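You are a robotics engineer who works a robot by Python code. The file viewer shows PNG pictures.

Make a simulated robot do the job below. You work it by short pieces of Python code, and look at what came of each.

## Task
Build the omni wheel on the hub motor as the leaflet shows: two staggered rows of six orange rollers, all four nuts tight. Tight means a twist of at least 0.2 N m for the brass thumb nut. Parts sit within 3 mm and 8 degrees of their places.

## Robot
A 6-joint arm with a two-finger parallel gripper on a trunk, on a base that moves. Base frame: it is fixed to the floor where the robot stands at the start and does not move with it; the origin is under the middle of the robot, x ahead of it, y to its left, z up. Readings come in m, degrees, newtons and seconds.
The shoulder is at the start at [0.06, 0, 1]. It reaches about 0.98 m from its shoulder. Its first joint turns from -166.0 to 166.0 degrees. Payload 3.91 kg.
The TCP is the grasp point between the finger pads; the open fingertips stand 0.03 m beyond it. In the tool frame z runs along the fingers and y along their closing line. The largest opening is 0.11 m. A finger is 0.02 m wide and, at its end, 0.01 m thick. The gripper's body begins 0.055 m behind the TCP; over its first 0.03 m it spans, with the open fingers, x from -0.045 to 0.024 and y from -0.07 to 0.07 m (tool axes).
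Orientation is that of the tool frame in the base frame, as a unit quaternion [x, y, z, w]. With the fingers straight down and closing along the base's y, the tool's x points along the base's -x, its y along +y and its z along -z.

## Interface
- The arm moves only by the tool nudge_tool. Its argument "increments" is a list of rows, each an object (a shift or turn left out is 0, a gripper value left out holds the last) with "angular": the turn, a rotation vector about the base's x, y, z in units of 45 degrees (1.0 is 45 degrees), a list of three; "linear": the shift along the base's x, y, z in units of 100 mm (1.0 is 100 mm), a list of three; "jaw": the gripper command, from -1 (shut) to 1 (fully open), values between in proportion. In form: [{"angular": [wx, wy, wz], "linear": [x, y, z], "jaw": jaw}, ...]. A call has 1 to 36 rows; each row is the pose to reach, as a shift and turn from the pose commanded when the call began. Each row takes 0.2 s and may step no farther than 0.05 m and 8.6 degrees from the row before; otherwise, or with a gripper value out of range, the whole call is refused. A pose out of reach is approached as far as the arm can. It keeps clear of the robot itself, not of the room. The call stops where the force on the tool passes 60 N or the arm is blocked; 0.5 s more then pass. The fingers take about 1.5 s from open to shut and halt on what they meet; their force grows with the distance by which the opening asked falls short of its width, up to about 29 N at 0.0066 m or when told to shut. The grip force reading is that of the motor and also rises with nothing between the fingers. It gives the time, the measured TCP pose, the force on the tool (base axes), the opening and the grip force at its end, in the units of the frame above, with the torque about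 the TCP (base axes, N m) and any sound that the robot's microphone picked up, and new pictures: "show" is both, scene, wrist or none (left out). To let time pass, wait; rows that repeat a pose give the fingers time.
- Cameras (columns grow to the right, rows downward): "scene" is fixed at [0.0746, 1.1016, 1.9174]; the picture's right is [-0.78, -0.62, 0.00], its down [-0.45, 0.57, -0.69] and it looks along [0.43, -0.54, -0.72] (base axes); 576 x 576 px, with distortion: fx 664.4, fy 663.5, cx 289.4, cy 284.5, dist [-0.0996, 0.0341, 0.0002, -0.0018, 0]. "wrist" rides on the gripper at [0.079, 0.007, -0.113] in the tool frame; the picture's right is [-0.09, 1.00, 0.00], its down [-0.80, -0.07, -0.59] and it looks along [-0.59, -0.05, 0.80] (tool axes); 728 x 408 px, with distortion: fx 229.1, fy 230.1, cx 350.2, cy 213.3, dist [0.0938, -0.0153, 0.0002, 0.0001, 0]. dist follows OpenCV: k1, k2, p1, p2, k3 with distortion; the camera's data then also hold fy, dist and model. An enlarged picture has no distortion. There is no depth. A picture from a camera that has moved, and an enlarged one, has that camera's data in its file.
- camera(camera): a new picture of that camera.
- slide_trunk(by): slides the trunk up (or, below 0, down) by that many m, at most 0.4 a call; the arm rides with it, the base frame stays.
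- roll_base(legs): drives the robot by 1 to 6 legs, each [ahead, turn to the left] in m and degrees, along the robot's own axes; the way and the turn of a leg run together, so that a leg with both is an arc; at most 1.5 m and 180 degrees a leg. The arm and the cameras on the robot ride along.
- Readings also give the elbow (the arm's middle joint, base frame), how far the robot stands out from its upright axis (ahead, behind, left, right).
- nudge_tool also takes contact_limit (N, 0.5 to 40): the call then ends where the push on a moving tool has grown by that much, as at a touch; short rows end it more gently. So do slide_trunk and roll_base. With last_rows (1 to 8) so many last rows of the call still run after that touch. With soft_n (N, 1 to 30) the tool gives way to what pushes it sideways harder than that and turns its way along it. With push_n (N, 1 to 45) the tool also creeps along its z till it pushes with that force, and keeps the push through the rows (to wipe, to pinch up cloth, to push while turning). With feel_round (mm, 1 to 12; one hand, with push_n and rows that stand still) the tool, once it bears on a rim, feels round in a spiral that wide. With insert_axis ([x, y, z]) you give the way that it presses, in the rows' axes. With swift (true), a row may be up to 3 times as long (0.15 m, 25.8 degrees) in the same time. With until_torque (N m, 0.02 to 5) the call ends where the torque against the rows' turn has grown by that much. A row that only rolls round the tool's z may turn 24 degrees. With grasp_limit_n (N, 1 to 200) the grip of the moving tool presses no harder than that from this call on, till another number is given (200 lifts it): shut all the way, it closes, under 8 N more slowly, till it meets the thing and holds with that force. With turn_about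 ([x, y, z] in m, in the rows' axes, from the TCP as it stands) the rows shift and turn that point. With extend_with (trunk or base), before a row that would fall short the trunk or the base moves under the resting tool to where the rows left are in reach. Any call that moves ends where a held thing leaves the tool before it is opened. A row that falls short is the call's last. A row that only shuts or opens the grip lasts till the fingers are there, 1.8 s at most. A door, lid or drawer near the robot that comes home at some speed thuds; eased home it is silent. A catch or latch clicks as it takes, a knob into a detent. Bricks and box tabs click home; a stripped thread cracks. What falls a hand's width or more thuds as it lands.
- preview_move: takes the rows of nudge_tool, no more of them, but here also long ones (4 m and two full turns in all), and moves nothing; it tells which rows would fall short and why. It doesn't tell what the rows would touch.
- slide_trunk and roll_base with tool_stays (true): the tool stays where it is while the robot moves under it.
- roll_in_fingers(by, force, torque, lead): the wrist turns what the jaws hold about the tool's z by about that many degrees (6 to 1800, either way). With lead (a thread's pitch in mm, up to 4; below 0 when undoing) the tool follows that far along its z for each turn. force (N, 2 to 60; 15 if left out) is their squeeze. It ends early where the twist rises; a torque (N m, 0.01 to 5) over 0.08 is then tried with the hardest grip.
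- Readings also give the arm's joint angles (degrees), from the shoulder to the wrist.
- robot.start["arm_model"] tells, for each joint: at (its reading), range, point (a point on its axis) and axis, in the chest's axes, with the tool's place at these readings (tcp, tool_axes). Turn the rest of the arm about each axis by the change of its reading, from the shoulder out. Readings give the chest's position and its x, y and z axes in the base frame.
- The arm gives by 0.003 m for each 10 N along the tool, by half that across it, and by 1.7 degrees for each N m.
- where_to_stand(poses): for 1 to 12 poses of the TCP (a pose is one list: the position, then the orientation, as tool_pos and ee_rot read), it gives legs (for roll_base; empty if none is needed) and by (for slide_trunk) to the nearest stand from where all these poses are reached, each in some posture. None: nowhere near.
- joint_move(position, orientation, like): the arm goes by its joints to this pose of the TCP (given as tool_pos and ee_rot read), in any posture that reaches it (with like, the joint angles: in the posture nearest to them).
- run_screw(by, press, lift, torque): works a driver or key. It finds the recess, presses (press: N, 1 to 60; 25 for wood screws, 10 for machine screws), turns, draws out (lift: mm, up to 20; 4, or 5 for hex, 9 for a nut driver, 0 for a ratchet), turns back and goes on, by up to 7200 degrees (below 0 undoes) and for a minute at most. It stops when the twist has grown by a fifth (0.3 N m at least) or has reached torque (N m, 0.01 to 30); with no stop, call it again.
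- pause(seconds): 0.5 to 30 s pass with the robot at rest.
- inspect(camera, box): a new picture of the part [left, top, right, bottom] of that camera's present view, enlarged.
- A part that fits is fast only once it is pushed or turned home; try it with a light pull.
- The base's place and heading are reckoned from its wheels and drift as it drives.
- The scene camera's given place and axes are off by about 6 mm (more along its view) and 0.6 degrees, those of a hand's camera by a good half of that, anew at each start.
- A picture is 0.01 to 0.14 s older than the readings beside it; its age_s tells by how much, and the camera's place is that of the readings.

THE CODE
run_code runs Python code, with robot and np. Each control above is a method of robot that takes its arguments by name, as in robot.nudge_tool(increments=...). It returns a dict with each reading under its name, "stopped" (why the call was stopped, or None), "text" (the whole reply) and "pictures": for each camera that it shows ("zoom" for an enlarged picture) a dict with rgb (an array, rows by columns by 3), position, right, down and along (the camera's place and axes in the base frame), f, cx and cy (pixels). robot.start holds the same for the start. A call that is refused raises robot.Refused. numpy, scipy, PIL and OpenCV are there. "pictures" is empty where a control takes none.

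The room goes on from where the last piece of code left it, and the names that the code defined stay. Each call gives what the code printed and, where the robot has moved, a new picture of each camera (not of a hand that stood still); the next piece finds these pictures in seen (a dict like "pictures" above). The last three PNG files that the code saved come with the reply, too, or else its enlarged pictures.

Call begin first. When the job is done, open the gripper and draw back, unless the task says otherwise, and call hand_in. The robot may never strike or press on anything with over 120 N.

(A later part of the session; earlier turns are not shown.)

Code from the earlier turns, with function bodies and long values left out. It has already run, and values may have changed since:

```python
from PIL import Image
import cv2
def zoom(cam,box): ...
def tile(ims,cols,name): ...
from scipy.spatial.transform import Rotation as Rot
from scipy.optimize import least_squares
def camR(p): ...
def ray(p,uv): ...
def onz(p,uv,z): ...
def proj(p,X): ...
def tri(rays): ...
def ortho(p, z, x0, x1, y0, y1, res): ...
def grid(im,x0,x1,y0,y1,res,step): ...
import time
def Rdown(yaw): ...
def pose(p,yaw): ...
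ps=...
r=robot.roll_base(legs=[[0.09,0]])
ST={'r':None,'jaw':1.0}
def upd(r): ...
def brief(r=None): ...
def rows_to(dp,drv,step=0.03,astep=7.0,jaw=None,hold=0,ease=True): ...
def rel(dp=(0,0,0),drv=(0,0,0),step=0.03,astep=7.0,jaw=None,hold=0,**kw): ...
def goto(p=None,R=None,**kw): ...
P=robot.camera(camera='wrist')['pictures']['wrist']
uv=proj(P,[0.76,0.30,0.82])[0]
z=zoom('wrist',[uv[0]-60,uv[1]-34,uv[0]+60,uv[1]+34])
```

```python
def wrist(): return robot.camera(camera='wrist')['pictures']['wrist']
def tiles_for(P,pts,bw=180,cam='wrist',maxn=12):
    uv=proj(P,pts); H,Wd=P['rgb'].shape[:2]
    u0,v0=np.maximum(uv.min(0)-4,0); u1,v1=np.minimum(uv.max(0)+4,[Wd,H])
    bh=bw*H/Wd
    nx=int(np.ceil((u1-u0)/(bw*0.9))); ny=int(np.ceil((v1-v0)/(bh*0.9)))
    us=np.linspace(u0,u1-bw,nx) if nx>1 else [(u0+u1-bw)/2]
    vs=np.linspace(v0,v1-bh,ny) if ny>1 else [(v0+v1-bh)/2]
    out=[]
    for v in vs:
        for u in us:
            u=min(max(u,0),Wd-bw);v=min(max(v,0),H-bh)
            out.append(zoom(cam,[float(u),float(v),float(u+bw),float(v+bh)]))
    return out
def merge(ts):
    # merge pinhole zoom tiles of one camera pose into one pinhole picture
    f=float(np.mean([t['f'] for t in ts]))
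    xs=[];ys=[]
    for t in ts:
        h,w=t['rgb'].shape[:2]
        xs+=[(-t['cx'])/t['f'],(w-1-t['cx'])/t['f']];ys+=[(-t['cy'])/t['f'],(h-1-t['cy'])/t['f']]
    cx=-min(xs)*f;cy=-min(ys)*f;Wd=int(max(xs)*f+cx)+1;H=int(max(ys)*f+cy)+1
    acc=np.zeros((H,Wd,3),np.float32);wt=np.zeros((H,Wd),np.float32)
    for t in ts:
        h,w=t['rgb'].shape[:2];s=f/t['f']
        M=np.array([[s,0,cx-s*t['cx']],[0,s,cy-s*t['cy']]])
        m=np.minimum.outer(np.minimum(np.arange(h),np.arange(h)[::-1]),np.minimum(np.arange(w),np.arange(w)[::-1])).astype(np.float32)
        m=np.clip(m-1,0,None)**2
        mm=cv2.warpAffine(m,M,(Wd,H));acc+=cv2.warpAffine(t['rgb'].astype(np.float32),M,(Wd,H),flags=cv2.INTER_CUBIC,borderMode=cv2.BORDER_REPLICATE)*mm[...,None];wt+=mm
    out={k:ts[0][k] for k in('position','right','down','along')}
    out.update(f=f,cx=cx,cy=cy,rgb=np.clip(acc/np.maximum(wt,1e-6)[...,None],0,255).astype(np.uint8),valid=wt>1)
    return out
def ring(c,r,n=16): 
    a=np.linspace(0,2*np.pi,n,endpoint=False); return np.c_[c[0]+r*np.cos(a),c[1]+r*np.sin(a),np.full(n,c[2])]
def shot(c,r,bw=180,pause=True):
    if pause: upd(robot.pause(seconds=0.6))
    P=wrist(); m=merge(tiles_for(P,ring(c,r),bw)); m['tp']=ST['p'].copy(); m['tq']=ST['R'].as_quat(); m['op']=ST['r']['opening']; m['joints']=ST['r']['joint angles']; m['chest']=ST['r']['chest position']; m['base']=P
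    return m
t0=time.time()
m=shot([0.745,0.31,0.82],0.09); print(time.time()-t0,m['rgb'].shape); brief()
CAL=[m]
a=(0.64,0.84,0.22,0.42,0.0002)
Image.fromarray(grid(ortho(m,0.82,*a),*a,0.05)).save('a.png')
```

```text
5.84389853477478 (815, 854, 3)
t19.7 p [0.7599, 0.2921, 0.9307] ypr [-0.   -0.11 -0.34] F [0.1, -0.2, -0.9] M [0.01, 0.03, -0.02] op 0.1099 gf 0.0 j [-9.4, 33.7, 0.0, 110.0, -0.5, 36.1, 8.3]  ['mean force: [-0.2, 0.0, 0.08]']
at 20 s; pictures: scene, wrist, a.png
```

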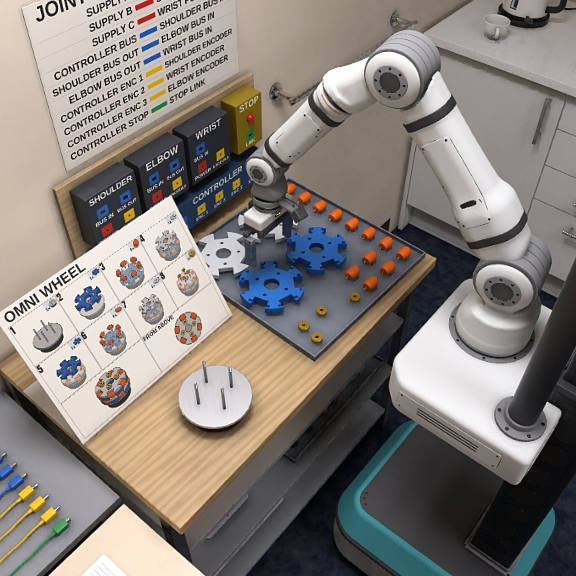

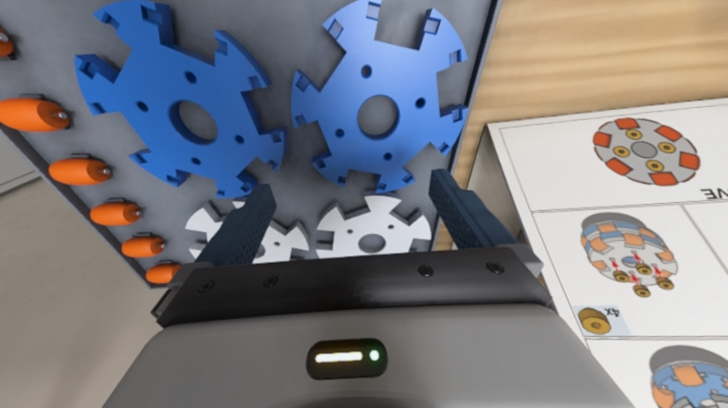

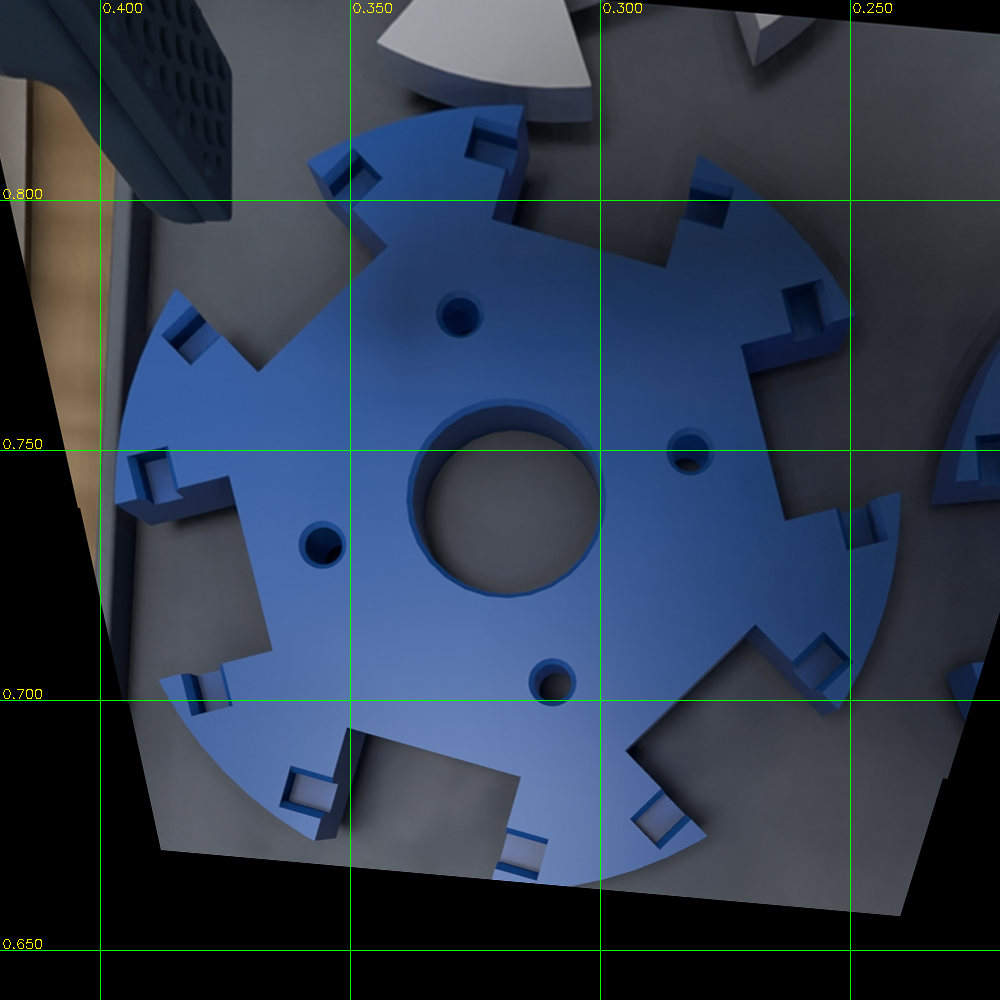

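```python
def Rt(yaw,pitch=0,roll=0): return Rdown(yaw)*Rot.from_euler('yx',[pitch,roll],degrees=True)
cB1=np.array([0.735,0.318,0.828]); cB2=np.array([0.732,0.16,0.828])
views=[([0.80,0.30,0.93],Rt(0),cB1),([0.75,0.29,0.90],Rt(-40),cB1),([0.735,0.29,0.92],Rt(-90),cB1),
       ([0.73,0.14,0.90],Rt(-90),cB2),([0.70,0.14,0.93],Rt(-140),cB2),([0.75,0.16,0.89],Rt(-45),cB2),([0.76,0.16,0.89],Rt(0),cB2),([0.75,0.18,0.90],Rt(45),cB2),([0.73,0.19,0.90],Rt(90),cB2),([0.71,0.18,0.92],Rt(140),cB2),
       ([0.73,0.31,0.92],Rt(90),cB1),([0.74,0.16,0.90],Rt(0,-25),cB2),([0.74,0.16,0.90],Rt(0,20),cB2),([0.76,0.16,0.90],Rt(0,0,20),cB2),([0.76,0.16,0.90],Rt(0,0,-20),cB2),([0.78,0.16,0.98],Rt(0),cB2)]
CAL[0]['tgt']=1
for p,R,c in views:
    goto(p,R)
    if ST['r']['stopped']: brief(); break
    m=shot(c,0.08); m['tgt']=1 if c is cB1 else 2; CAL.append(m); brief()
ims=[ortho(m,0.828,*( (0.635,0.835,0.218,0.418,0.0007) if m['tgt']==1 else (0.632,0.832,0.06,0.26,0.0007))) for m in CAL]
tile(ims,5,'a.png')
```

```text
t21.1 p [0.7998, 0.2981, 0.9301] ypr [-0.11  0.23  0.11] F [-0.3, -0.1, -0.3] M [0.0, -0.02, 0.01] op 0.1099 gf 0.0 j [-9.4, 38.0, 0.0, 101.6, 0.2, 40.6, 7.8]  ['mean force: [0.13, -0.01, -0.31]']
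t23.2 p [0.7502, 0.2915, 0.8984] ypr [-39.99  -0.04   0.11] F [0.8, -0.3, -0.2] M [-0.04, 0.0, 0.01] op 0.1099 gf 0.1 j [-9.2, 36.4, 0.0, 112.0, 0.3, 31.7, 47.5]  ['mean force: [-0.01, -0.08, -0.11]']
t25.8 p [0.7356, 0.2887, 0.9213] ypr [-89.84   0.41  -0.08] F [0.8, 0.7, 0.0] M [-0.01, 0.02, 0.0] op 0.1099 gf 0.0 j [-9.4, 32.6, 0.0, 114.5, 0.0, 33.2, 97.9]  ['mean force: [-0.07, 0.34, 0.07]']
t28.1 p [0.7301, 0.1414, 0.9] ypr [-90.32  -0.08  -0.08] F [0.5, 0.2, 0.5] M [0.03, -0.02, -0.01] op 0.1099 gf 0.1 j [8.4, 34.7, 0.0, 115.5, -0.2, 29.7, 80.7]  ['mean force: [0.02, 0.32, -0.08]']
t30.7 p [0.6992, 0.1386, 0.9302] ypr [-140.01   -0.29   -0.14] F [0.4, -0.7, 0.4] M [-0.01, 0.04, 0.01] op 0.1099 gf 0.2 j [9.3, 28.4, 0.0, 120.7, -0.3, 30.7, 129.6]  ['mean force: [-0.17, 0.1, 0.15]']
t34.4 p [0.7497, 0.1598, 0.8898] ypr [-45.03  -0.06  -0.15] F [0.3, 0.5, -0.2] M [-0.01, -0.03, 0.02] op 0.1099 gf 0.1 j [5.8, 37.4, 0.0, 112.2, -0.4, 30.3, 38.2]  ['mean force: [0.21, 0.33, 0.01]']
t36.8 p [0.7603, 0.1608, 0.8904] ypr [-0.11  0.   -0.11] F [0.3, -0.3, -0.4] M [0.0, -0.01, -0.03] op 0.1099 gf 0.0 j [5.6, 38.2, 0.0, 110.1, -0.2, 31.7, -6.7]  ['mean force: [0.22, -0.02, -0.1]']
t39.3 p [0.7508, 0.1799, 0.8996] ypr [45.39  0.19  0.17] F [-0.7, 0.0, 0.4] M [0.03, -0.01, 0.03] op 0.1099 gf 0.1 j [3.7, 36.2, 0.0, 112.2, 0.4, 31.8, -50.7]  ['mean force: [0.02, 0.18, 0.45]']
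t41.7 p [0.7295, 0.1898, 0.9003] ypr [89.84  0.   -0.16] F [-0.2, 0.2, 0.6] M [0.0, 0.01, 0.0] op 0.1099 gf 0.2 j [2.5, 34.1, 0.0, 116.6, -0.3, 29.2, -93.4]  ['mean force: [0.12, -0.11, 0.34]']
t44.3 p [0.7102, 0.1797, 0.9187] ypr [140.12   0.18   0.19] F [0.4, -0.9, 0.6] M [0.0, -0.02, -0.01] op 0.1099 gf 0.0 j [4.1, 30.3, 0.0, 119.7, 0.3, 30.1, -145.8]  ['mean force: [0.05, 0.07, 0.03]']
t46.9 p [0.7298, 0.3109, 0.9201] ypr [90.   -0.16 -0.32] F [-1.0, -0.5, 0.2] M [-0.03, -0.03, 0.02] op 0.1099 gf 0.1 j [-12.3, 32.4, 0.0, 115.0, -0.6, 32.5, -78.6]  ['mean force: [-0.1, 0.06, -0.2]']
t50.7 p [0.7399, 0.1588, 0.901] ypr [  0.22 -25.07  -0.07] F [0.9, 0.1, -0.1] M [0.02, 0.0, 0.04] op 0.1099 gf 0.1 j [7.7, 31.0, 0.0, 129.7, 146.1, 6.7, -154.7]  ['mean force: [-0.07, -0.24, 0.29]']
t51.7 p [0.7404, 0.1593, 0.9004] ypr [  0.12 -23.77   0.03] F [0.0, -0.6, 0.4] M [0.01, -0.02, 0.04] op 0.1099 gf 0.0 j [7.6, 31.1, 0.0, 128.8, 133.3, 5.0, -141.8]  ['mean force: [-0.03, -0.01, -0.03]']
t53.0 p [0.7425, 0.1606, 0.9002] ypr [ -0.56 -22.37  -1.63] F [-0.4, 1.1, 0.6] M [-0.02, 0.02, 0.01] op 0.1099 gf 0.2 j [6.7, 31.2, 0.0, 128.0, 131.4, 2.2, -139.1]  ['mean force: [0.07, -0.13, -0.3]']
t53.8 p [0.7425, 0.1606, 0.9002] ypr [ -0.56 -22.37  -1.63] F [-0.2, -0.6, -0.8] M [-0.02, 0.0, -0.02] op 0.1099 gf 0.0 j [6.7, 31.2, 0.0, 128.0, 131.4, 2.2, -139.1]  ['mean force: [-0.05, -0.04, -0.1]']
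t54.8 p [0.7426, 0.1607, 0.9009] ypr [ -0.56 -22.37  -1.63] F [0.2, -0.1, 0.5] M [0.0, 0.0, 0.0] op 0.1099 gf 0.0 j [6.7, 31.1, 0.0, 128.0, 130.3, 2.1, -138.0]  ['mean force: [0.11, -0.11, -0.21]']
at 55 s; pictures: scene, wrist, a.png
```

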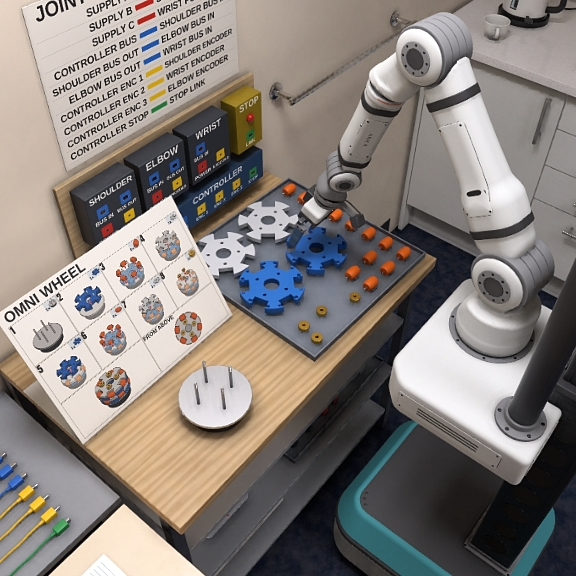

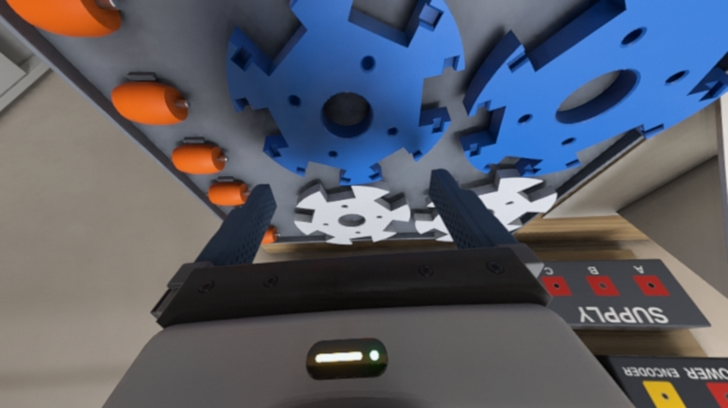

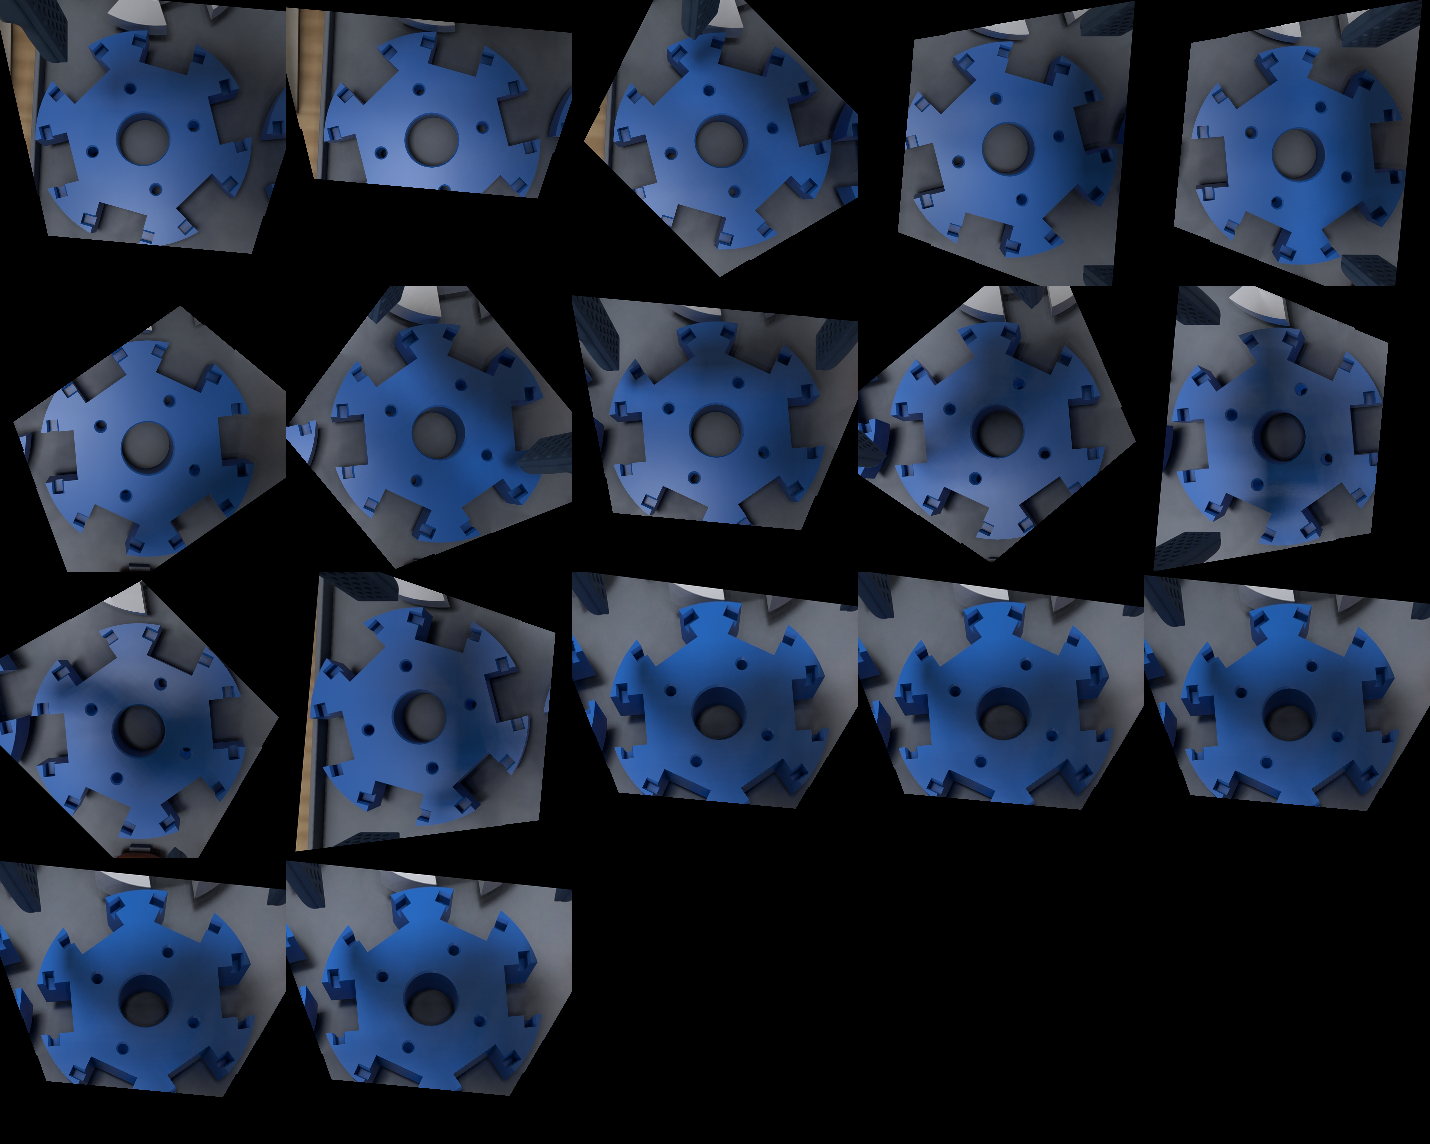

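```python
CAL=CAL[:13]
upd(robot.slide_trunk(by=0.08)); brief()
upd(robot.joint_move(position=[0.74,0.17,1.02],orientation=list(Rdown(0).as_quat()),like=[5,25,0,115,0,40,-6])); brief()
print(ST['r']['trunk travel left (down, up)'])
```

```text
t56.3 p [0.7401, 0.16, 0.9799] ypr [ -0.41 -22.26  -1.48] F [0.3, 0.2, 1.0] M [0.02, 0.04, 0.01] op 0.1099 gf 0.0 j [6.8, 31.3, 0.0, 127.8, 124.1, 2.1, -131.9]  
t59.7 p [0.7397, 0.1697, 1.0197] ypr [-0.11 -0.11  0.23] F [0.5, 0.6, -0.2] M [0.01, 0.0, 0.0] op 0.1099 gf 0.1 j [5.1, 30.6, 0.0, 113.9, 0.6, 35.4, -6.9]  
[-0.605, 0.005]
at 60 s; pictures: scene, wrist
```

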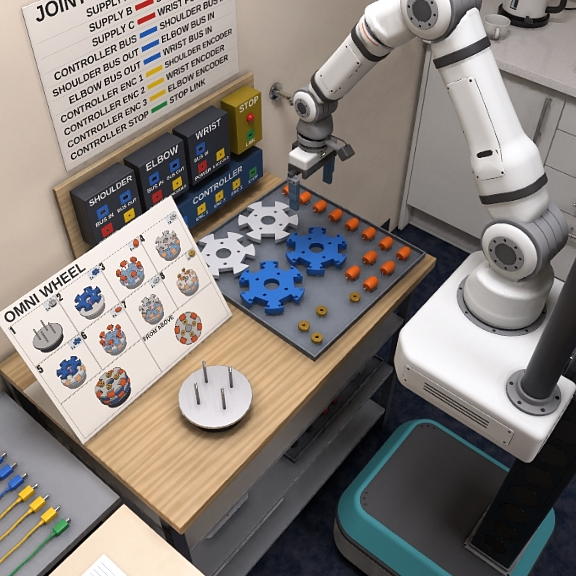

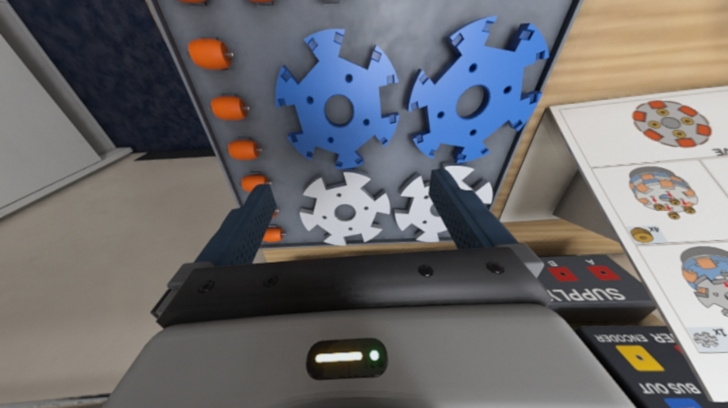

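```python
for m in CAL: print(m['chest'],end=' ')
print(ST['r']['chest position'])
upd(robot.slide_trunk(by=-0.13,tool_stays=True)); brief(); print(ST['r']['chest position'])
def preview(p,R):
    dp=np.array(p)-ST['p']; drv=np.degrees((R*ST['R'].inv()).as_rotvec())
    return robot.preview_move(increments=[{'linear':list(map(float,dp*10)),'angular':list(map(float,drv/45))}])['text']
for p,y in [([0.93,0.02,0.84],90),([0.93,0.02,0.93],90),([0.90,0.31,0.84],0),([0.90,0.31,0.97],0),([0.56,0.03,0.84],90),([0.56,0.37,0.84],0),([0.55,0.22,0.84],0),([0.68,0.68,0.88],0),([0.62,0.63,1.03],0)]:
    print(p,preview(p,Rdown(y)))
```

```text
[0.2006, 0.2232, 1.099] [0.2006, 0.2232, 1.099] [0.2006, 0.2232, 1.099] [0.2006, 0.2232, 1.099] [0.2006, 0.2231, 1.099] [0.2005, 0.2232, 1.099] [0.2006, 0.2232, 1.099] [0.2006, 0.2232, 1.099] [0.2006, 0.2232, 1.099] [0.2006, 0.2232, 1.099] [0.2005, 0.2232, 1.099] [0.2006, 0.2232, 1.099] [0.2005, 0.2232, 1.099] [0.2005, 0.2233, 1.1792]
t62.2 p [0.7415, 0.1698, 1.0201] ypr [ 0.    0.11 -0.  ] F [-0.5, 0.5, -0.4] M [0.01, 0.0, 0.0] op 0.1099 gf 0.0 j [4.8, 18.6, 0.0, 108.1, 0.0, 53.4, -6.3]  
[0.2002, 0.2235, 1.0505]
[0.93, 0.02, 0.84] every row is in reach
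[0.93, 0.02, 0.93] every row is in reach
[0.9, 0.31, 0.84] every row is in reach
[0.9, 0.31, 0.97] every row is in reach
[0.56, 0.03, 0.84] every row is in reach
[0.56, 0.37, 0.84] every row is in reach
[0.55, 0.22, 0.84] would fall short: row 1 (row 1: joint 3 at its end (1 is at the shoulder); short by 0.008 m and 0.0 degrees; the last pose is in reach with the trunk moved by 0.05 m; with extend_with the robot looks for a place from which the rows are in reach)
[0.68, 0.68, 0.88] every row is in reach
[0.62, 0.63, 1.03] every row is in reach
at 62 s; pictures: scene, wrist
```

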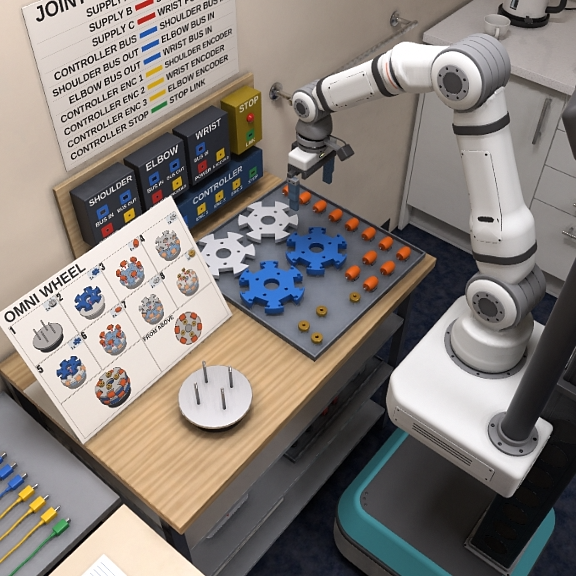

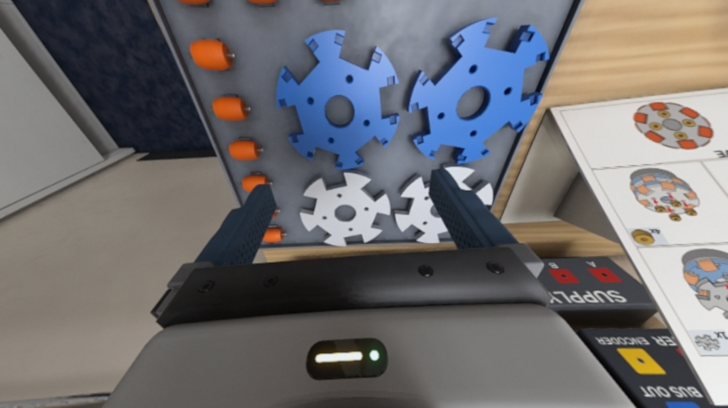

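```python
upd(robot.slide_trunk(by=0.05)); brief(); print(ST['r']['chest position'])
class Short(Exception): pass
def goto(p=None,R=None,check=True,**kw):
    dp=np.zeros(3) if p is None else np.array(p)-ST['p']
    drv=np.zeros(3) if R is None else np.degrees((R*ST['R'].inv()).as_rotvec())
    r=rel(dp,drv,**kw)
    if check and 'contact_limit' not in kw:
        if r['stopped'] or (p is not None and np.linalg.norm(ST['p']-p)>0.005) or (R is not None and np.degrees((R*ST['R'].inv()).magnitude())>2):
            brief(); raise Short('did not arrive')
    return r
for p,R,c in [([0.78,0.16,0.98],Rt(0),cB2),([0.73,0.16,0.91],Rt(0,20),cB2),([0.76,0.16,0.91],Rt(0,8,18),cB2),([0.76,0.16,0.91],Rt(0,8,-18),cB2),([0.75,0.16,0.90],Rt(0),cB2)]:
    goto(p,R); m=shot(c,0.08); m['tgt']=2; CAL.append(m); brief()

from scipy.ndimage import map_coordinates, gaussian_filter
def rot2(a): return np.array([[np.cos(a),-np.sin(a)],[np.sin(a),np.cos(a)]])
G0=dict(R=0.076,d=0.0508,w=0.0173,rb=0.0366,rh=0.0046,rc=0.0191,rs=0.0655,ws=0.0040,ls=0.0085)
def plate_model(g,slots=True,holes=True,centre=True):
    P=[];N=[];T=[]
    def add(p,n,t): P.append(np.array(p));N.append(np.broadcast_to(n,np.shape(p)).copy());T.extend([t]*len(p))
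    def seg(a,b,n,k,Rm,t,m=0.12):
        s=np.linspace(m,1-m,k)[:,None]; add((np.array(a)*(1-s)+np.array(b)*s)@Rm.T,Rm@np.array(n,float),t)
    xo=np.sqrt(g['R']**2-g['w']**2);a0=np.arcsin(g['w']/g['R'])
    for k in range(6):
        Rm=rot2(k*np.pi/3)
        seg((g['d'],-g['w']),(g['d'],g['w']),(1,0),16,Rm,'floor',0.06)
        for s in(1,-1):
            if slots:
                seg((g['d'],s*g['w']),(g['rs']-g['ws'],s*g['w']),(0,-s),6,Rm,'side')
                seg((g['rs']-g['ws'],s*g['w']),(g['rs']-g['ws'],s*(g['w']+g['ls'])),(1,0),4,Rm,'slot',0.2)
                seg((g['rs']+g['ws'],s*g['w']),(g['rs']+g['ws'],s*(g['w']+g['ls'])),(-1,0),4,Rm,'slot',0.2)
                seg((g['rs']-g['ws'],s*(g['w']+g['ls'])),(g['rs']+g['ws'],s*(g['w']+g['ls'])),(0,-s),3,Rm,'slotend',0.3)
            else: seg((g['d'],s*g['w']),(xo,s*g['w']),(0,-s),10,Rm,'side',0.08)
        a=k*np.pi/3+np.linspace(a0+0.02,np.pi/3-a0-0.02,18);u=np.c_[np.cos(a),np.sin(a)];add(g['R']*u,u,'rim')
    a=np.linspace(0,2*np.pi,16,endpoint=False);u=np.c_[np.cos(a),np.sin(a)]
    if holes:
        for k in range(4): add(g['rb']*np.array([np.cos(k*np.pi/2),np.sin(k*np.pi/2)])+g['rh']*u,-u,'hole')
    if centre:
        a=np.linspace(0,2*np.pi,36,endpoint=False);u=np.c_[np.cos(a),np.sin(a)];add(g['rc']*u,-u,'centre')
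    return np.vstack(P),np.vstack(N),np.array(T)
def prep(m,s=1.0):
    if 'lg' not in m:
        m['lg']=np.stack([gaussian_filter(np.log(m['rgb'][...,c].astype(np.float32)+20),s) for c in range(3)],-1)
        v=m.get('valid',np.ones(m['rgb'].shape[:2],bool)).astype(np.uint8); v[[0,-1]]=0; v[:,[0,-1]]=0
        m['ok']=cv2.erode(v,np.ones((7,7),np.uint8))
    return m['lg']
def samp(m,uv):
    lg=prep(m); sh=uv.shape[:-1]; q=uv.reshape(-1,2)
    v=np.stack([map_coordinates(lg[...,c],[q[:,1],q[:,0]],order=1,mode='nearest') for c in range(3)],-1)
    ok=map_coordinates(m['ok'],[q[:,1],q[:,0]],order=0,mode='constant')>0
    return v.reshape(*sh,3),ok.reshape(sh)
def find_edges(m,cam,X,Nn,w,first=True,thr=0.012):
    # X, Nn: 3D points and outward normals; returns pixel of the edge met first from the inside
    n=int(max(9,2*round(w/0.00006)+1)); s=np.linspace(-w,w,n)
    uv=proj(cam,(X[:,None]+s[None,:,None]*Nn[:,None]).reshape(-1,3)).reshape(len(X),n,2)
    v,ok=samp(m,uv); px=np.linalg.norm(uv[:,-1]-uv[:,0],axis=1)/(n-1)
    gr=np.linalg.norm(np.gradient(v,axis=1),axis=2)/px[:,None]
    out=np.full((len(X),2),np.nan);st=np.zeros(len(X))
    for i in range(len(X)):
        if not ok[i].all(): continue
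        g=gr[i]; pk=np.where((g[1:-1]>g[:-2])&(g[1:-1]>=g[2:])&(g[1:-1]>max(thr,0.35*g.max())))[0]+1
        if len(pk)==0: continue
        j=pk[0] if first else pk[np.argmax(g[pk])]
        den=g[j-1]-2*g[j]+g[j+1]; f=0.5*(g[j-1]-g[j+1])/den if den<0 else 0
        out[i]=uv[i,j]+f*(uv[i,j+1]-uv[i,j-1])/2; st[i]=g[j]
    return out,st
def backz(cam,uv,z):
    d=np.c_[(uv[:,0]-cam['cx'])/cam['f'],(uv[:,1]-cam['cy'])/cam['f'],np.ones(len(uv))]@camR(cam).T
    return cam['position']+d*((z-cam['position'][2])/d[:,2])[:,None]
def coarse(m,cam,z,c,th,g,slots=True,rng=0.012,dth=np.arange(-4,4.1,1),scales=(0.96,0.98,1,1.02,1.04)):
    res=0.0004;h=0.1+rng
    xs=np.arange(-h,h,res);XX,YY=np.meshgrid(xs+c[0],xs+c[1],indexing='ij')
    v,ok=samp(m,proj(cam,np.c_[XX.ravel(),YY.ravel(),np.full(XX.size,z)]).reshape(*XX.shape,2))
    gx=np.gradient(v,axis=0);gy=np.gradient(v,axis=1)
    P,N,T=plate_model(g,slots);best=(-1,)
    k=int(rng/res)
    for t in dth:
        Rm=rot2(np.radians(th+t));Nn=N@Rm.T
        for s in scales:
            ij=np.round((s*P@Rm.T+h)/res).astype(int);acc=np.zeros((2*k+1,2*k+1))
            for (i,j),n in zip(ij[::3],Nn[::3]):
                sl=(slice(i-k,i+k+1),slice(j-k,j+k+1))
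                acc+=np.minimum(np.linalg.norm(gx[sl]*n[0]+gy[sl]*n[1],axis=2),0.12)*ok[sl]
            i,j=np.unravel_index(acc.argmax(),acc.shape)
            if acc[i,j]>best[0]: best=(acc[i,j],c[0]+(i-k)*res,c[1]+(j-k)*res,th+t,s)
    return best
for m in CAL:
    m['co']=coarse(m,m,0.828,*((cB1,-76) if m['tgt']==1 else (cB2,-26)),G0); print(m['tgt'],np.round(m['co'],4))
```

```text
t63.2 p [0.7398, 0.1703, 1.0696] ypr [ 0.    0.23 -0.  ] F [-0.2, -0.1, -0.5] M [0.03, 0.01, 0.01] op 0.1099 gf 0.0 j [4.8, 18.8, 0.0, 108.1, 0.0, 53.3, -6.2]  
[0.2019, 0.2239, 1.0995]
t65.2 p [0.7799, 0.16, 0.9802] ypr [-0.   -0.34 -0.11] F [-0.2, 0.5, -0.4] M [0.01, -0.02, 0.01] op 0.1099 gf 0.1 j [5.5, 30.7, 0.0, 104.9, 0.0, 44.1, -6.9]  ['mean force: [0.08, -0.01, 0.46]']
t66.9 p [0.731, 0.1589, 0.9105] ypr [ 0.02 20.15 -0.12] F [-0.5, -0.6, -0.5] M [-0.02, 0.0, 0.01] op 0.1099 gf 0.0 j [5.2, 41.0, 0.0, 102.0, -2.8, 56.9, -4.7]  ['mean force: [-0.3, -0.43, -0.23]']
t68.7 p [0.7596, 0.1609, 0.91] ypr [ -0.18   7.92 -17.4 ] F [-0.5, -1.1, 0.6] M [0.03, -0.02, -0.01] op 0.1099 gf 0.1 j [-1.4, 39.4, 0.0, 105.5, -24.3, 46.1, 19.9]  ['mean force: [0.05, -0.23, -0.03]']
t70.8 p [0.7599, 0.1602, 0.9093] ypr [ 0.13  8.14 17.63] F [0.5, -1.2, 0.7] M [0.03, 0.01, -0.01] op 0.1099 gf 0.0 j [11.9, 40.8, 0.0, 102.4, 19.8, 50.8, -29.0]  ['mean force: [0.14, 0.27, -0.11]']
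t72.4 p [0.7506, 0.1601, 0.8999] ypr [ 0.34  0.11 -0.  ] F [-0.1, 0.0, -0.1] M [-0.03, 0.01, -0.03] op 0.1099 gf 0.0 j [5.9, 36.2, 0.0, 112.0, -0.1, 31.9, -7.4]  ['mean force: [0.39, -0.05, -0.23]']
1 [ 19.4432   0.7382   0.318  -76.       1.    ]
1 [ 14.6534   0.7374   0.316  -76.       1.    ]
1 [ 17.6783   0.7366   0.3132 -76.       1.    ]
1 [ 17.8305   0.731    0.3124 -76.       1.    ]
2 [ 16.1421   0.7236   0.1516 -25.       1.    ]
2 [ 11.4954   0.72     0.1572 -25.       0.98  ]
2 [ 14.6877   0.7296   0.1528 -25.       1.02  ]
2 [ 16.8584   0.7316   0.1592 -25.       1.    ]
2 [ 18.1501   0.7312   0.1628 -25.       1.    ]
2 [ 18.2184   0.7268   0.1656 -25.       1.    ]
2 [ 18.4722   0.7208   0.1632 -25.       1.    ]
1 [ 17.5111   0.7342   0.3252 -76.       1.    ]
2 [ 16.4898   0.734    0.1572 -25.       1.02  ]
2 [ 16.4817   0.7308   0.1576 -25.       1.    ]
2 [ 15.7916   0.7284   0.158  -25.       0.98  ]
2 [ 18.6066   0.7304   0.1568 -25.       1.    ]
2 [ 18.1851   0.7312   0.1588 -25.       1.    ]
2 [ 18.1324   0.7312   0.158  -25.       1.    ]
at 72 s; pictures: scene, wrist, 248_zoom.png, 249_zoom.png, 250_zoom.png
```

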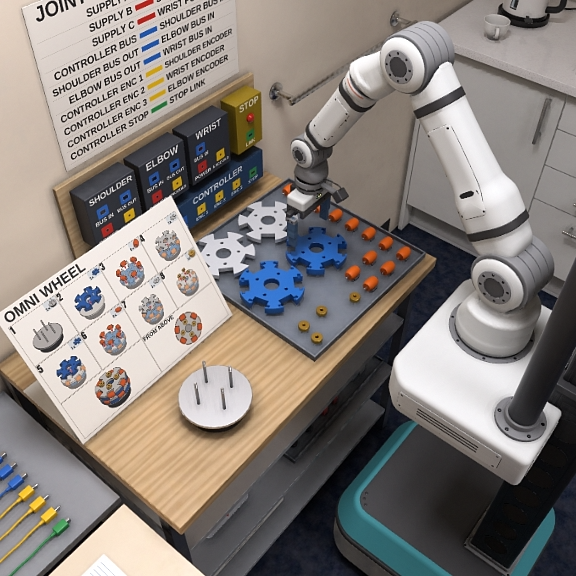

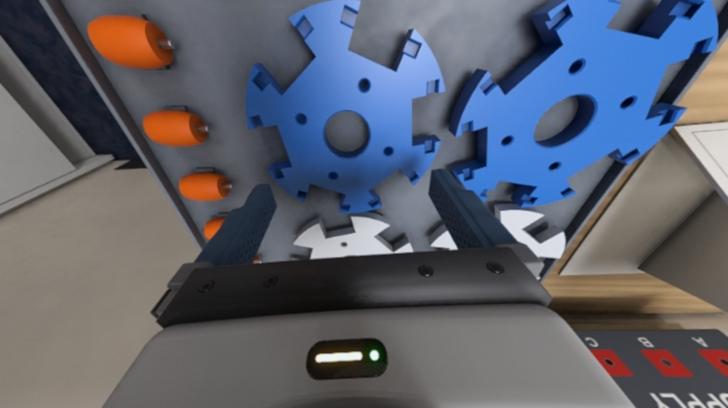

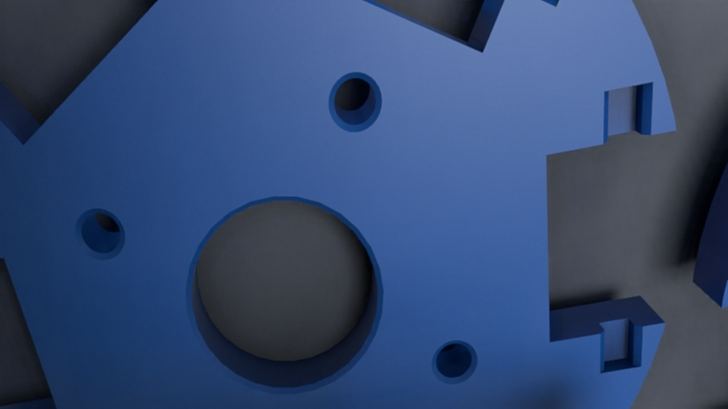

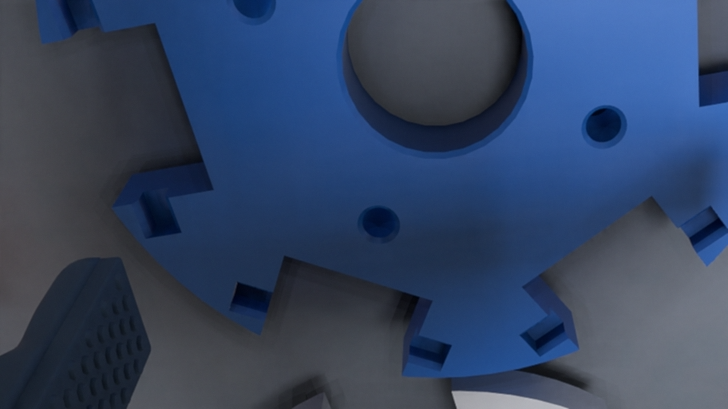

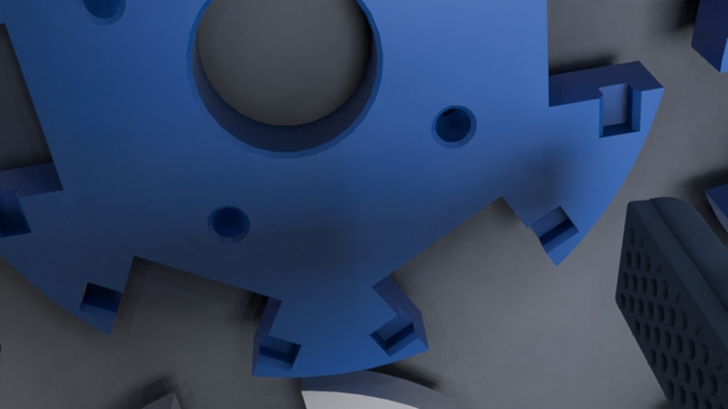

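```python
def Tm(R,t):
    T=np.eye(4);T[:3,:3]=R.as_matrix() if hasattr(R,'as_matrix') else R;T[:3,3]=t;return T
def T6(x): return Tm(Rot.from_rotvec(x[3:6]),x[:3])
def xf(T,P): return P@T[:3,:3].T+T[:3,3]
def p3(P): return np.c_[P,np.zeros(len(P))]
def Tcam(m):
    U,_,V=np.linalg.svd(camR(m)); return Tm(U@V,m['position'])
def withT(m,T):
    c={k:m[k] for k in ('f','cx','cy','rgb','fy','dist') if k in m}; c.update(position=T[:3,3],right=T[:3,0],down=T[:3,1],along=T[:3,2]); return c
def toplane(cam,uv,T):
    Ti=np.linalg.inv(T); d=np.c_[(uv[:,0]-cam['cx'])/cam['f'],(uv[:,1]-cam['cy'])/cam['f'],np.ones(len(uv))]@camR(cam).T@Ti[:3,:3].T
    o=xf(Ti,cam['position']); return (o-d*(o[2]/d[:,2])[:,None])[:,:2]
def fit_plate(m,cam,T,g,slots=True,free=(0,1,2,3,4,5),ws=(0.002,0.0012,0.0007,0.0005),use=None,mask=None):
    P,N,Ty=plate_model(g,slots)
    for w in ws:
        uv,st=find_edges(m,cam,xf(T,p3(P)),p3(N)@T[:3,:3].T,w,first=(w<0.0015))
        k=~np.isnan(uv[:,0])
        if use is not None: k&=np.isin(Ty,use)
        if mask is not None: k&=mask(P)
        def full(x):
            y=np.zeros(6);y[list(free)]=x;return T@T6(y)
        def res(x): return ((toplane(cam,uv[k],full(x))-P[k])*N[k]).sum(1)
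        s=least_squares(res,np.zeros(len(free)),loss='cauchy',f_scale=w/5,x_scale=np.array([1e-3]*3+[1e-2]*3)[list(free)])
        T=full(s.x)
    return T,uv,k,s.fun
G=dict(G0)
for m in CAL:
    _,x,y,th,s=m['co']; z=m['position'][2]-(m['position'][2]-0.828)/s
    c=m['position']+(np.array([x,y,0.828])-m['position'])/s
    m['T']=Tm(Rot.from_euler('z',th,degrees=True),c)
keys=['d','w','rb','rh','rc','rs','ws','ls']
for it in range(3):
    for m in CAL: m['T'],m['uv'],m['k'],m['res']=fit_plate(m,m,m['T'],G,ws=(0.002,0.0012,0.0007) if it==0 else (0.0008,0.0005))
    Q=[toplane(m,m['uv'][m['k']],m['T']) for m in CAL]
    def res(x):
        g=dict(G);g.update(zip(keys+['R'],x));P,N,_=plate_model(g)
        return np.concatenate([((q-P[m['k']])*N[m['k']]).sum(1) for q,m in zip(Q,CAL)])
    s=least_squares(res,[G[k] for k in keys+['R']],loss='cauchy',f_scale=1e-4,x_scale=1e-3);G.update(zip(keys+['R'],s.x))
    print({k:round(v*1000,2) for k,v in G.items()},np.median(abs(s.fun))*1000)
for m in CAL: print(m['k'].sum(),round(np.median(abs(m['res']))*1000,3),m['T'][:3,3],Rot.from_matrix(m['T'][:3,:3]).as_euler('zyx',degrees=True))
```

```text
{'R': np.float64(75.95), 'd': np.float64(51.04), 'w': np.float64(17.48), 'rb': np.float64(36.71), 'rh': np.float64(4.61), 'rc': np.float64(19.24), 'rs': np.float64(65.26), 'ws': np.float64(4.14), 'ls': np.float64(8.44)} 0.04097205290290164
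{'R': np.float64(75.95), 'd': np.float64(51.04), 'w': np.float64(17.48), 'rb': np.float64(36.72), 'rh': np.float64(4.61), 'rc': np.float64(19.25), 'rs': np.float64(65.26), 'ws': np.float64(4.13), 'ls': np.float64(8.44)} 0.03156825683160277
{'R': np.float64(75.95), 'd': np.float64(51.04), 'w': np.float64(17.48), 'rb': np.float64(36.72), 'rh': np.float64(4.61), 'rc': np.float64(19.25), 'rs': np.float64(65.26), 'ws': np.float64(4.13), 'ls': np.float64(8.44)} 0.03168042855053534
499 0.031 [0.7384 0.3182 0.8277] [-75.8929   0.094   -0.5411]
370 0.028 [0.7373 0.3163 0.8278] [-75.8448   0.1148  -0.5773]
471 0.025 [0.7368 0.3134 0.8284] [-75.9031   0.4946  -0.3679]
489 0.032 [0.731  0.3122 0.8271] [-75.8137   0.6371   0.1758]
498 0.031 [0.7241 0.152  0.8294] [-24.8734   0.6381   0.1062]
474 0.031 [0.7185 0.1566 0.827 ] [-24.8885   0.2962   0.7086]
498 0.03 [0.7293 0.1537 0.8299] [-24.8776   0.4546  -0.3388]
470 0.028 [0.7313 0.1592 0.8286] [-24.8988   0.2261  -0.5551]
485 0.029 [0.7308 0.1627 0.8283] [-24.8829  -0.3079  -0.4908]
488 0.034 [0.7266 0.1655 0.8286] [-24.8136  -0.6533  -0.168 ]
487 0.034 [0.7206 0.1633 0.8272] [-24.8465  -0.4236   0.4203]
498 0.038 [0.7338 0.3246 0.8292] [-75.8241  -0.594   -0.0895]
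459 0.042 [0.7318 0.1575 0.8311] [-25.1245   0.123   -0.5905]
433 0.037 [0.7309 0.1577 0.8266] [-24.8095   0.0534  -0.523 ]
495 0.037 [0.7291 0.1579 0.8255] [-24.6111   0.1852  -0.5815]
496 0.029 [0.7303 0.1571 0.8281] [-24.8141   0.0951  -0.5694]
500 0.029 [0.7313 0.1591 0.8272] [-24.7679   0.0852  -0.5182]
496 0.03 [0.7313 0.1583 0.8279] [-24.8085   0.1218  -0.7287]
at 72 s; pictures: none, as the robot has not moved
```

```python
def he_res(x,views,show=False):
    X=T6(x[:6]);s=1+x[6];out=[]
    for m in views:
        Tc=Tcam(m);A=np.linalg.inv(Tc)@m['T'];A[:3,3]*=s
        Tw=Tc@X@A; b=x[7:13] if m['tgt']==1 else x[13:19]
        R0=Rot.from_rotvec([b[3],b[4],0])*Rot.from_euler('z',b[5])
        e=np.r_[(Tw[:3,3]-b[:3])*1000,np.degrees((Rot.from_matrix(Tw[:3,:3])*R0.inv()).as_rotvec())]
        if show: print(m['tgt'],np.round(e,2),m['joints'])
        out.append(e/[0.4,0.4,0.4,0.08,0.08,0.08])
    return np.concatenate(out)
x0=np.r_[np.zeros(7),cB1,0,0,np.radians(-76),cB2,0,0,np.radians(-25)]
s=least_squares(he_res,x0,args=(CAL,),x_scale=1e-3,loss='soft_l1')
he_res(s.x,CAL,True)
sd=np.sqrt(np.diag(np.linalg.inv(s.jac.T@s.jac)))
print(s.x[:3]*1000,np.degrees(s.x[3:6]),s.x[6]);print(sd[:7]*1000)
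print(s.x[7:10],np.degrees(s.x[10:13]),s.x[13:16],np.degrees(s.x[16:19]))
HE=s.x.copy()
print({k:round(v*1000*(1+HE[6]),2) for k,v in G.items()})
```

```text
1 [-0.12  1.01  0.04  0.03 -0.03 -0.03] [-9.4, 33.7, 0.0, 110.0, -0.5, 36.1, 8.3]
1 [-0.3  -0.71  0.02 -0.01 -0.01  0.01] [-9.4, 38.0, 0.0, 101.6, 0.2, 40.6, 7.8]
1 [ 0.3  -0.04 -0.07 -0.02  0.   -0.05] [-9.2, 36.4, 0.0, 112.0, 0.3, 31.7, 47.5]
1 [-0.06  0.37 -1.02  0.01  0.02  0.04] [-9.4, 32.6, 0.0, 114.5, 0.0, 33.2, 97.9]
2 [ 0.08 -0.76  1.   -0.04  0.02 -0.02] [8.4, 34.7, 0.0, 115.5, -0.2, 29.7, 80.7]
2 [-1.17  0.22 -0.67  0.14 -0.01 -0.03] [9.3, 28.4, 0.0, 120.7, -0.3, 30.7, 129.6]
2 [ 0.52  0.03  1.19 -0.01 -0.07 -0.02] [5.8, 37.4, 0.0, 112.2, -0.4, 30.3, 38.2]
2 [ 0.14  1.03  0.09  0.04  0.1  -0.04] [5.6, 38.2, 0.0, 110.1, -0.2, 31.7, -6.7]
2 [ 0.68 -0.12  0.01  0.01  0.04 -0.03] [3.7, 36.2, 0.0, 112.2, 0.4, 31.8, -50.7]
2 [ 0.47  0.2   0.37 -0.07 -0.05  0.04] [2.5, 34.1, 0.0, 116.6, -0.3, 29.2, -93.4]
2 [-0.49 -0.76 -0.66  0.01  0.05  0.01] [4.1, 30.3, 0.0, 119.7, 0.3, 30.1, -145.8]
1 [ 0.19 -0.33  1.15 -0.02  0.01  0.03] [-12.3, 32.4, 0.0, 115.0, -0.6, 32.5, -78.6]
2 [-0.28 -0.77 -0.4  -0.03 -0.   -0.  ] [7.7, 31.0, 0.0, 129.7, 146.1, 6.7, -154.7]
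2 [ 0.31  0.43  0.01  0.07 -0.07  0.05] [5.5, 30.7, 0.0, 104.9, 0.0, 44.1, -6.9]
2 [-1.44 -0.23 -0.25 -0.05  0.06  0.04] [5.2, 41.0, 0.0, 102.0, -2.8, 56.9, -4.7]
2 [-0.46  0.11  0.6   0.01 -0.07 -0.  ] [-1.4, 39.4, 0.0, 105.5, -24.3, 46.1, 19.9]
2 [ 0.4   0.06 -0.01  0.06  0.01 -0.03] [11.9, 40.8, 0.0, 102.4, 19.8, 50.8, -29.0]
2 [-0.1   0.16 -0.37 -0.13 -0.    0.04] [5.9, 36.2, 0.0, 112.0, -0.1, 31.9, -7.4]
[-1.4554 -4.3182 -2.9596] [-0.0644  0.4595  0.4249] -0.02170916223230975
[0.2325 0.4987 0.8901 0.4397 1.3236 1.7422 4.4583]
[0.7323 0.318  0.8325] [  0.0447   0.0047 -75.9241] [0.7252 0.1592 0.8322] [  0.0198   0.0072 -24.9233]
{'R': np.float64(74.3), 'd': np.float64(49.94), 'w': np.float64(17.1), 'rb': np.float64(35.92), 'rh': np.float64(4.51), 'rc': np.float64(18.83), 'rs': np.float64(63.84), 'ws': np.float64(4.04), 'ls': np.float64(8.25)}
at 72 s; pictures: none, as the robot has not moved
```

```python
sc=0.036/G['rb']; GB={k:v*sc for k,v in G.items()}; print({k:round(v*1000,2) for k,v in GB.items()})
s=least_squares(lambda y:he_res(np.r_[y[:6],sc-1,y[6:]],CAL),np.r_[HE[:6],HE[7:]],x_scale=1e-3)
HE=np.r_[s.x[:6],sc-1,s.x[6:]];print(HE[:3]*1000,np.degrees(HE[3:6]),HE[7:10],HE[13:16])
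XC=T6(HE[:6])
# nominal camera-in-tool transform, averaged over the views
As=[np.linalg.inv(Tm(Rot.from_quat(m['tq']),m['tp']))@Tcam(m) for m in CAL]
print(np.array([a[:3,3] for a in As]).mean(0)*1000,np.array([a[:3,3] for a in As]).std(0)*1000)
TCN=Tm(Rot.from_matrix([a[:3,:3] for a in As]).mean(),np.array([a[:3,3] for a in As]).mean(0))
TC=TCN@XC; print(TC)
def cw(m): return withT(m,Tcam(m)@XC)      # corrected camera in the world
def ct(m): return withT(m,TC)              # camera in the tool frame
def Ttool(m): return Tcam(m)@np.linalg.inv(TCN)
def shot(c,r,bw=180,pause=True,pts=None):
    if pause: upd(robot.pause(seconds=0.6))
    P=wrist(); m=merge(tiles_for(cw(P),ring(c,r) if pts is None else pts,bw)); m['tp']=ST['p'].copy(); m['tq']=ST['R'].as_quat(); m['op']=ST['r']['opening']; m['joints']=ST['r']['joint angles']; m['base']=P
    return m
goto([0.66,0.35,1.02],Rt(0)); goto([0.64,0.62,1.0],Rt(0))
m=shot([0.62,0.63,0.87],0.09);H1=m;brief()
Image.fromarray(m['rgb']).save('a.png')
```

```text
{'R': np.float64(74.47), 'd': np.float64(50.05), 'w': np.float64(17.14), 'rb': np.float64(36.0), 'rh': np.float64(4.52), 'rc': np.float64(18.87), 'rs': np.float64(63.99), 'ws': np.float64(4.05), 'ls': np.float64(8.27)}
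[-1.4776 -3.9762 -3.7591] [-0.0662  0.449   0.4519] [0.7323 0.3181 0.8329] [0.725  0.1591 0.8326]
[  78.9501    6.631  -112.9805] [0.8746 0.6402 0.806 ]
[[-0.09   -0.7992 -0.5943  0.0845]
 [ 0.9959 -0.0789 -0.0447  0.0056]
 [-0.0111 -0.5959  0.803  -0.1136]
 [ 0.      0.      0.      1.    ]]
t77.7 p [0.6417, 0.6196, 0.9983] ypr [0.11 0.   0.23] F [0.1, -0.6, 0.1] M [0.0, 0.01, -0.01] op 0.1099 gf 0.1 j [-47.6, 32.3, 0.0, 98.6, 0.2, 49.0, 45.9]  ['mean force: [-0.09, -0.15, -0.42]']
at 78 s; pictures: scene, wrist, a.png
```

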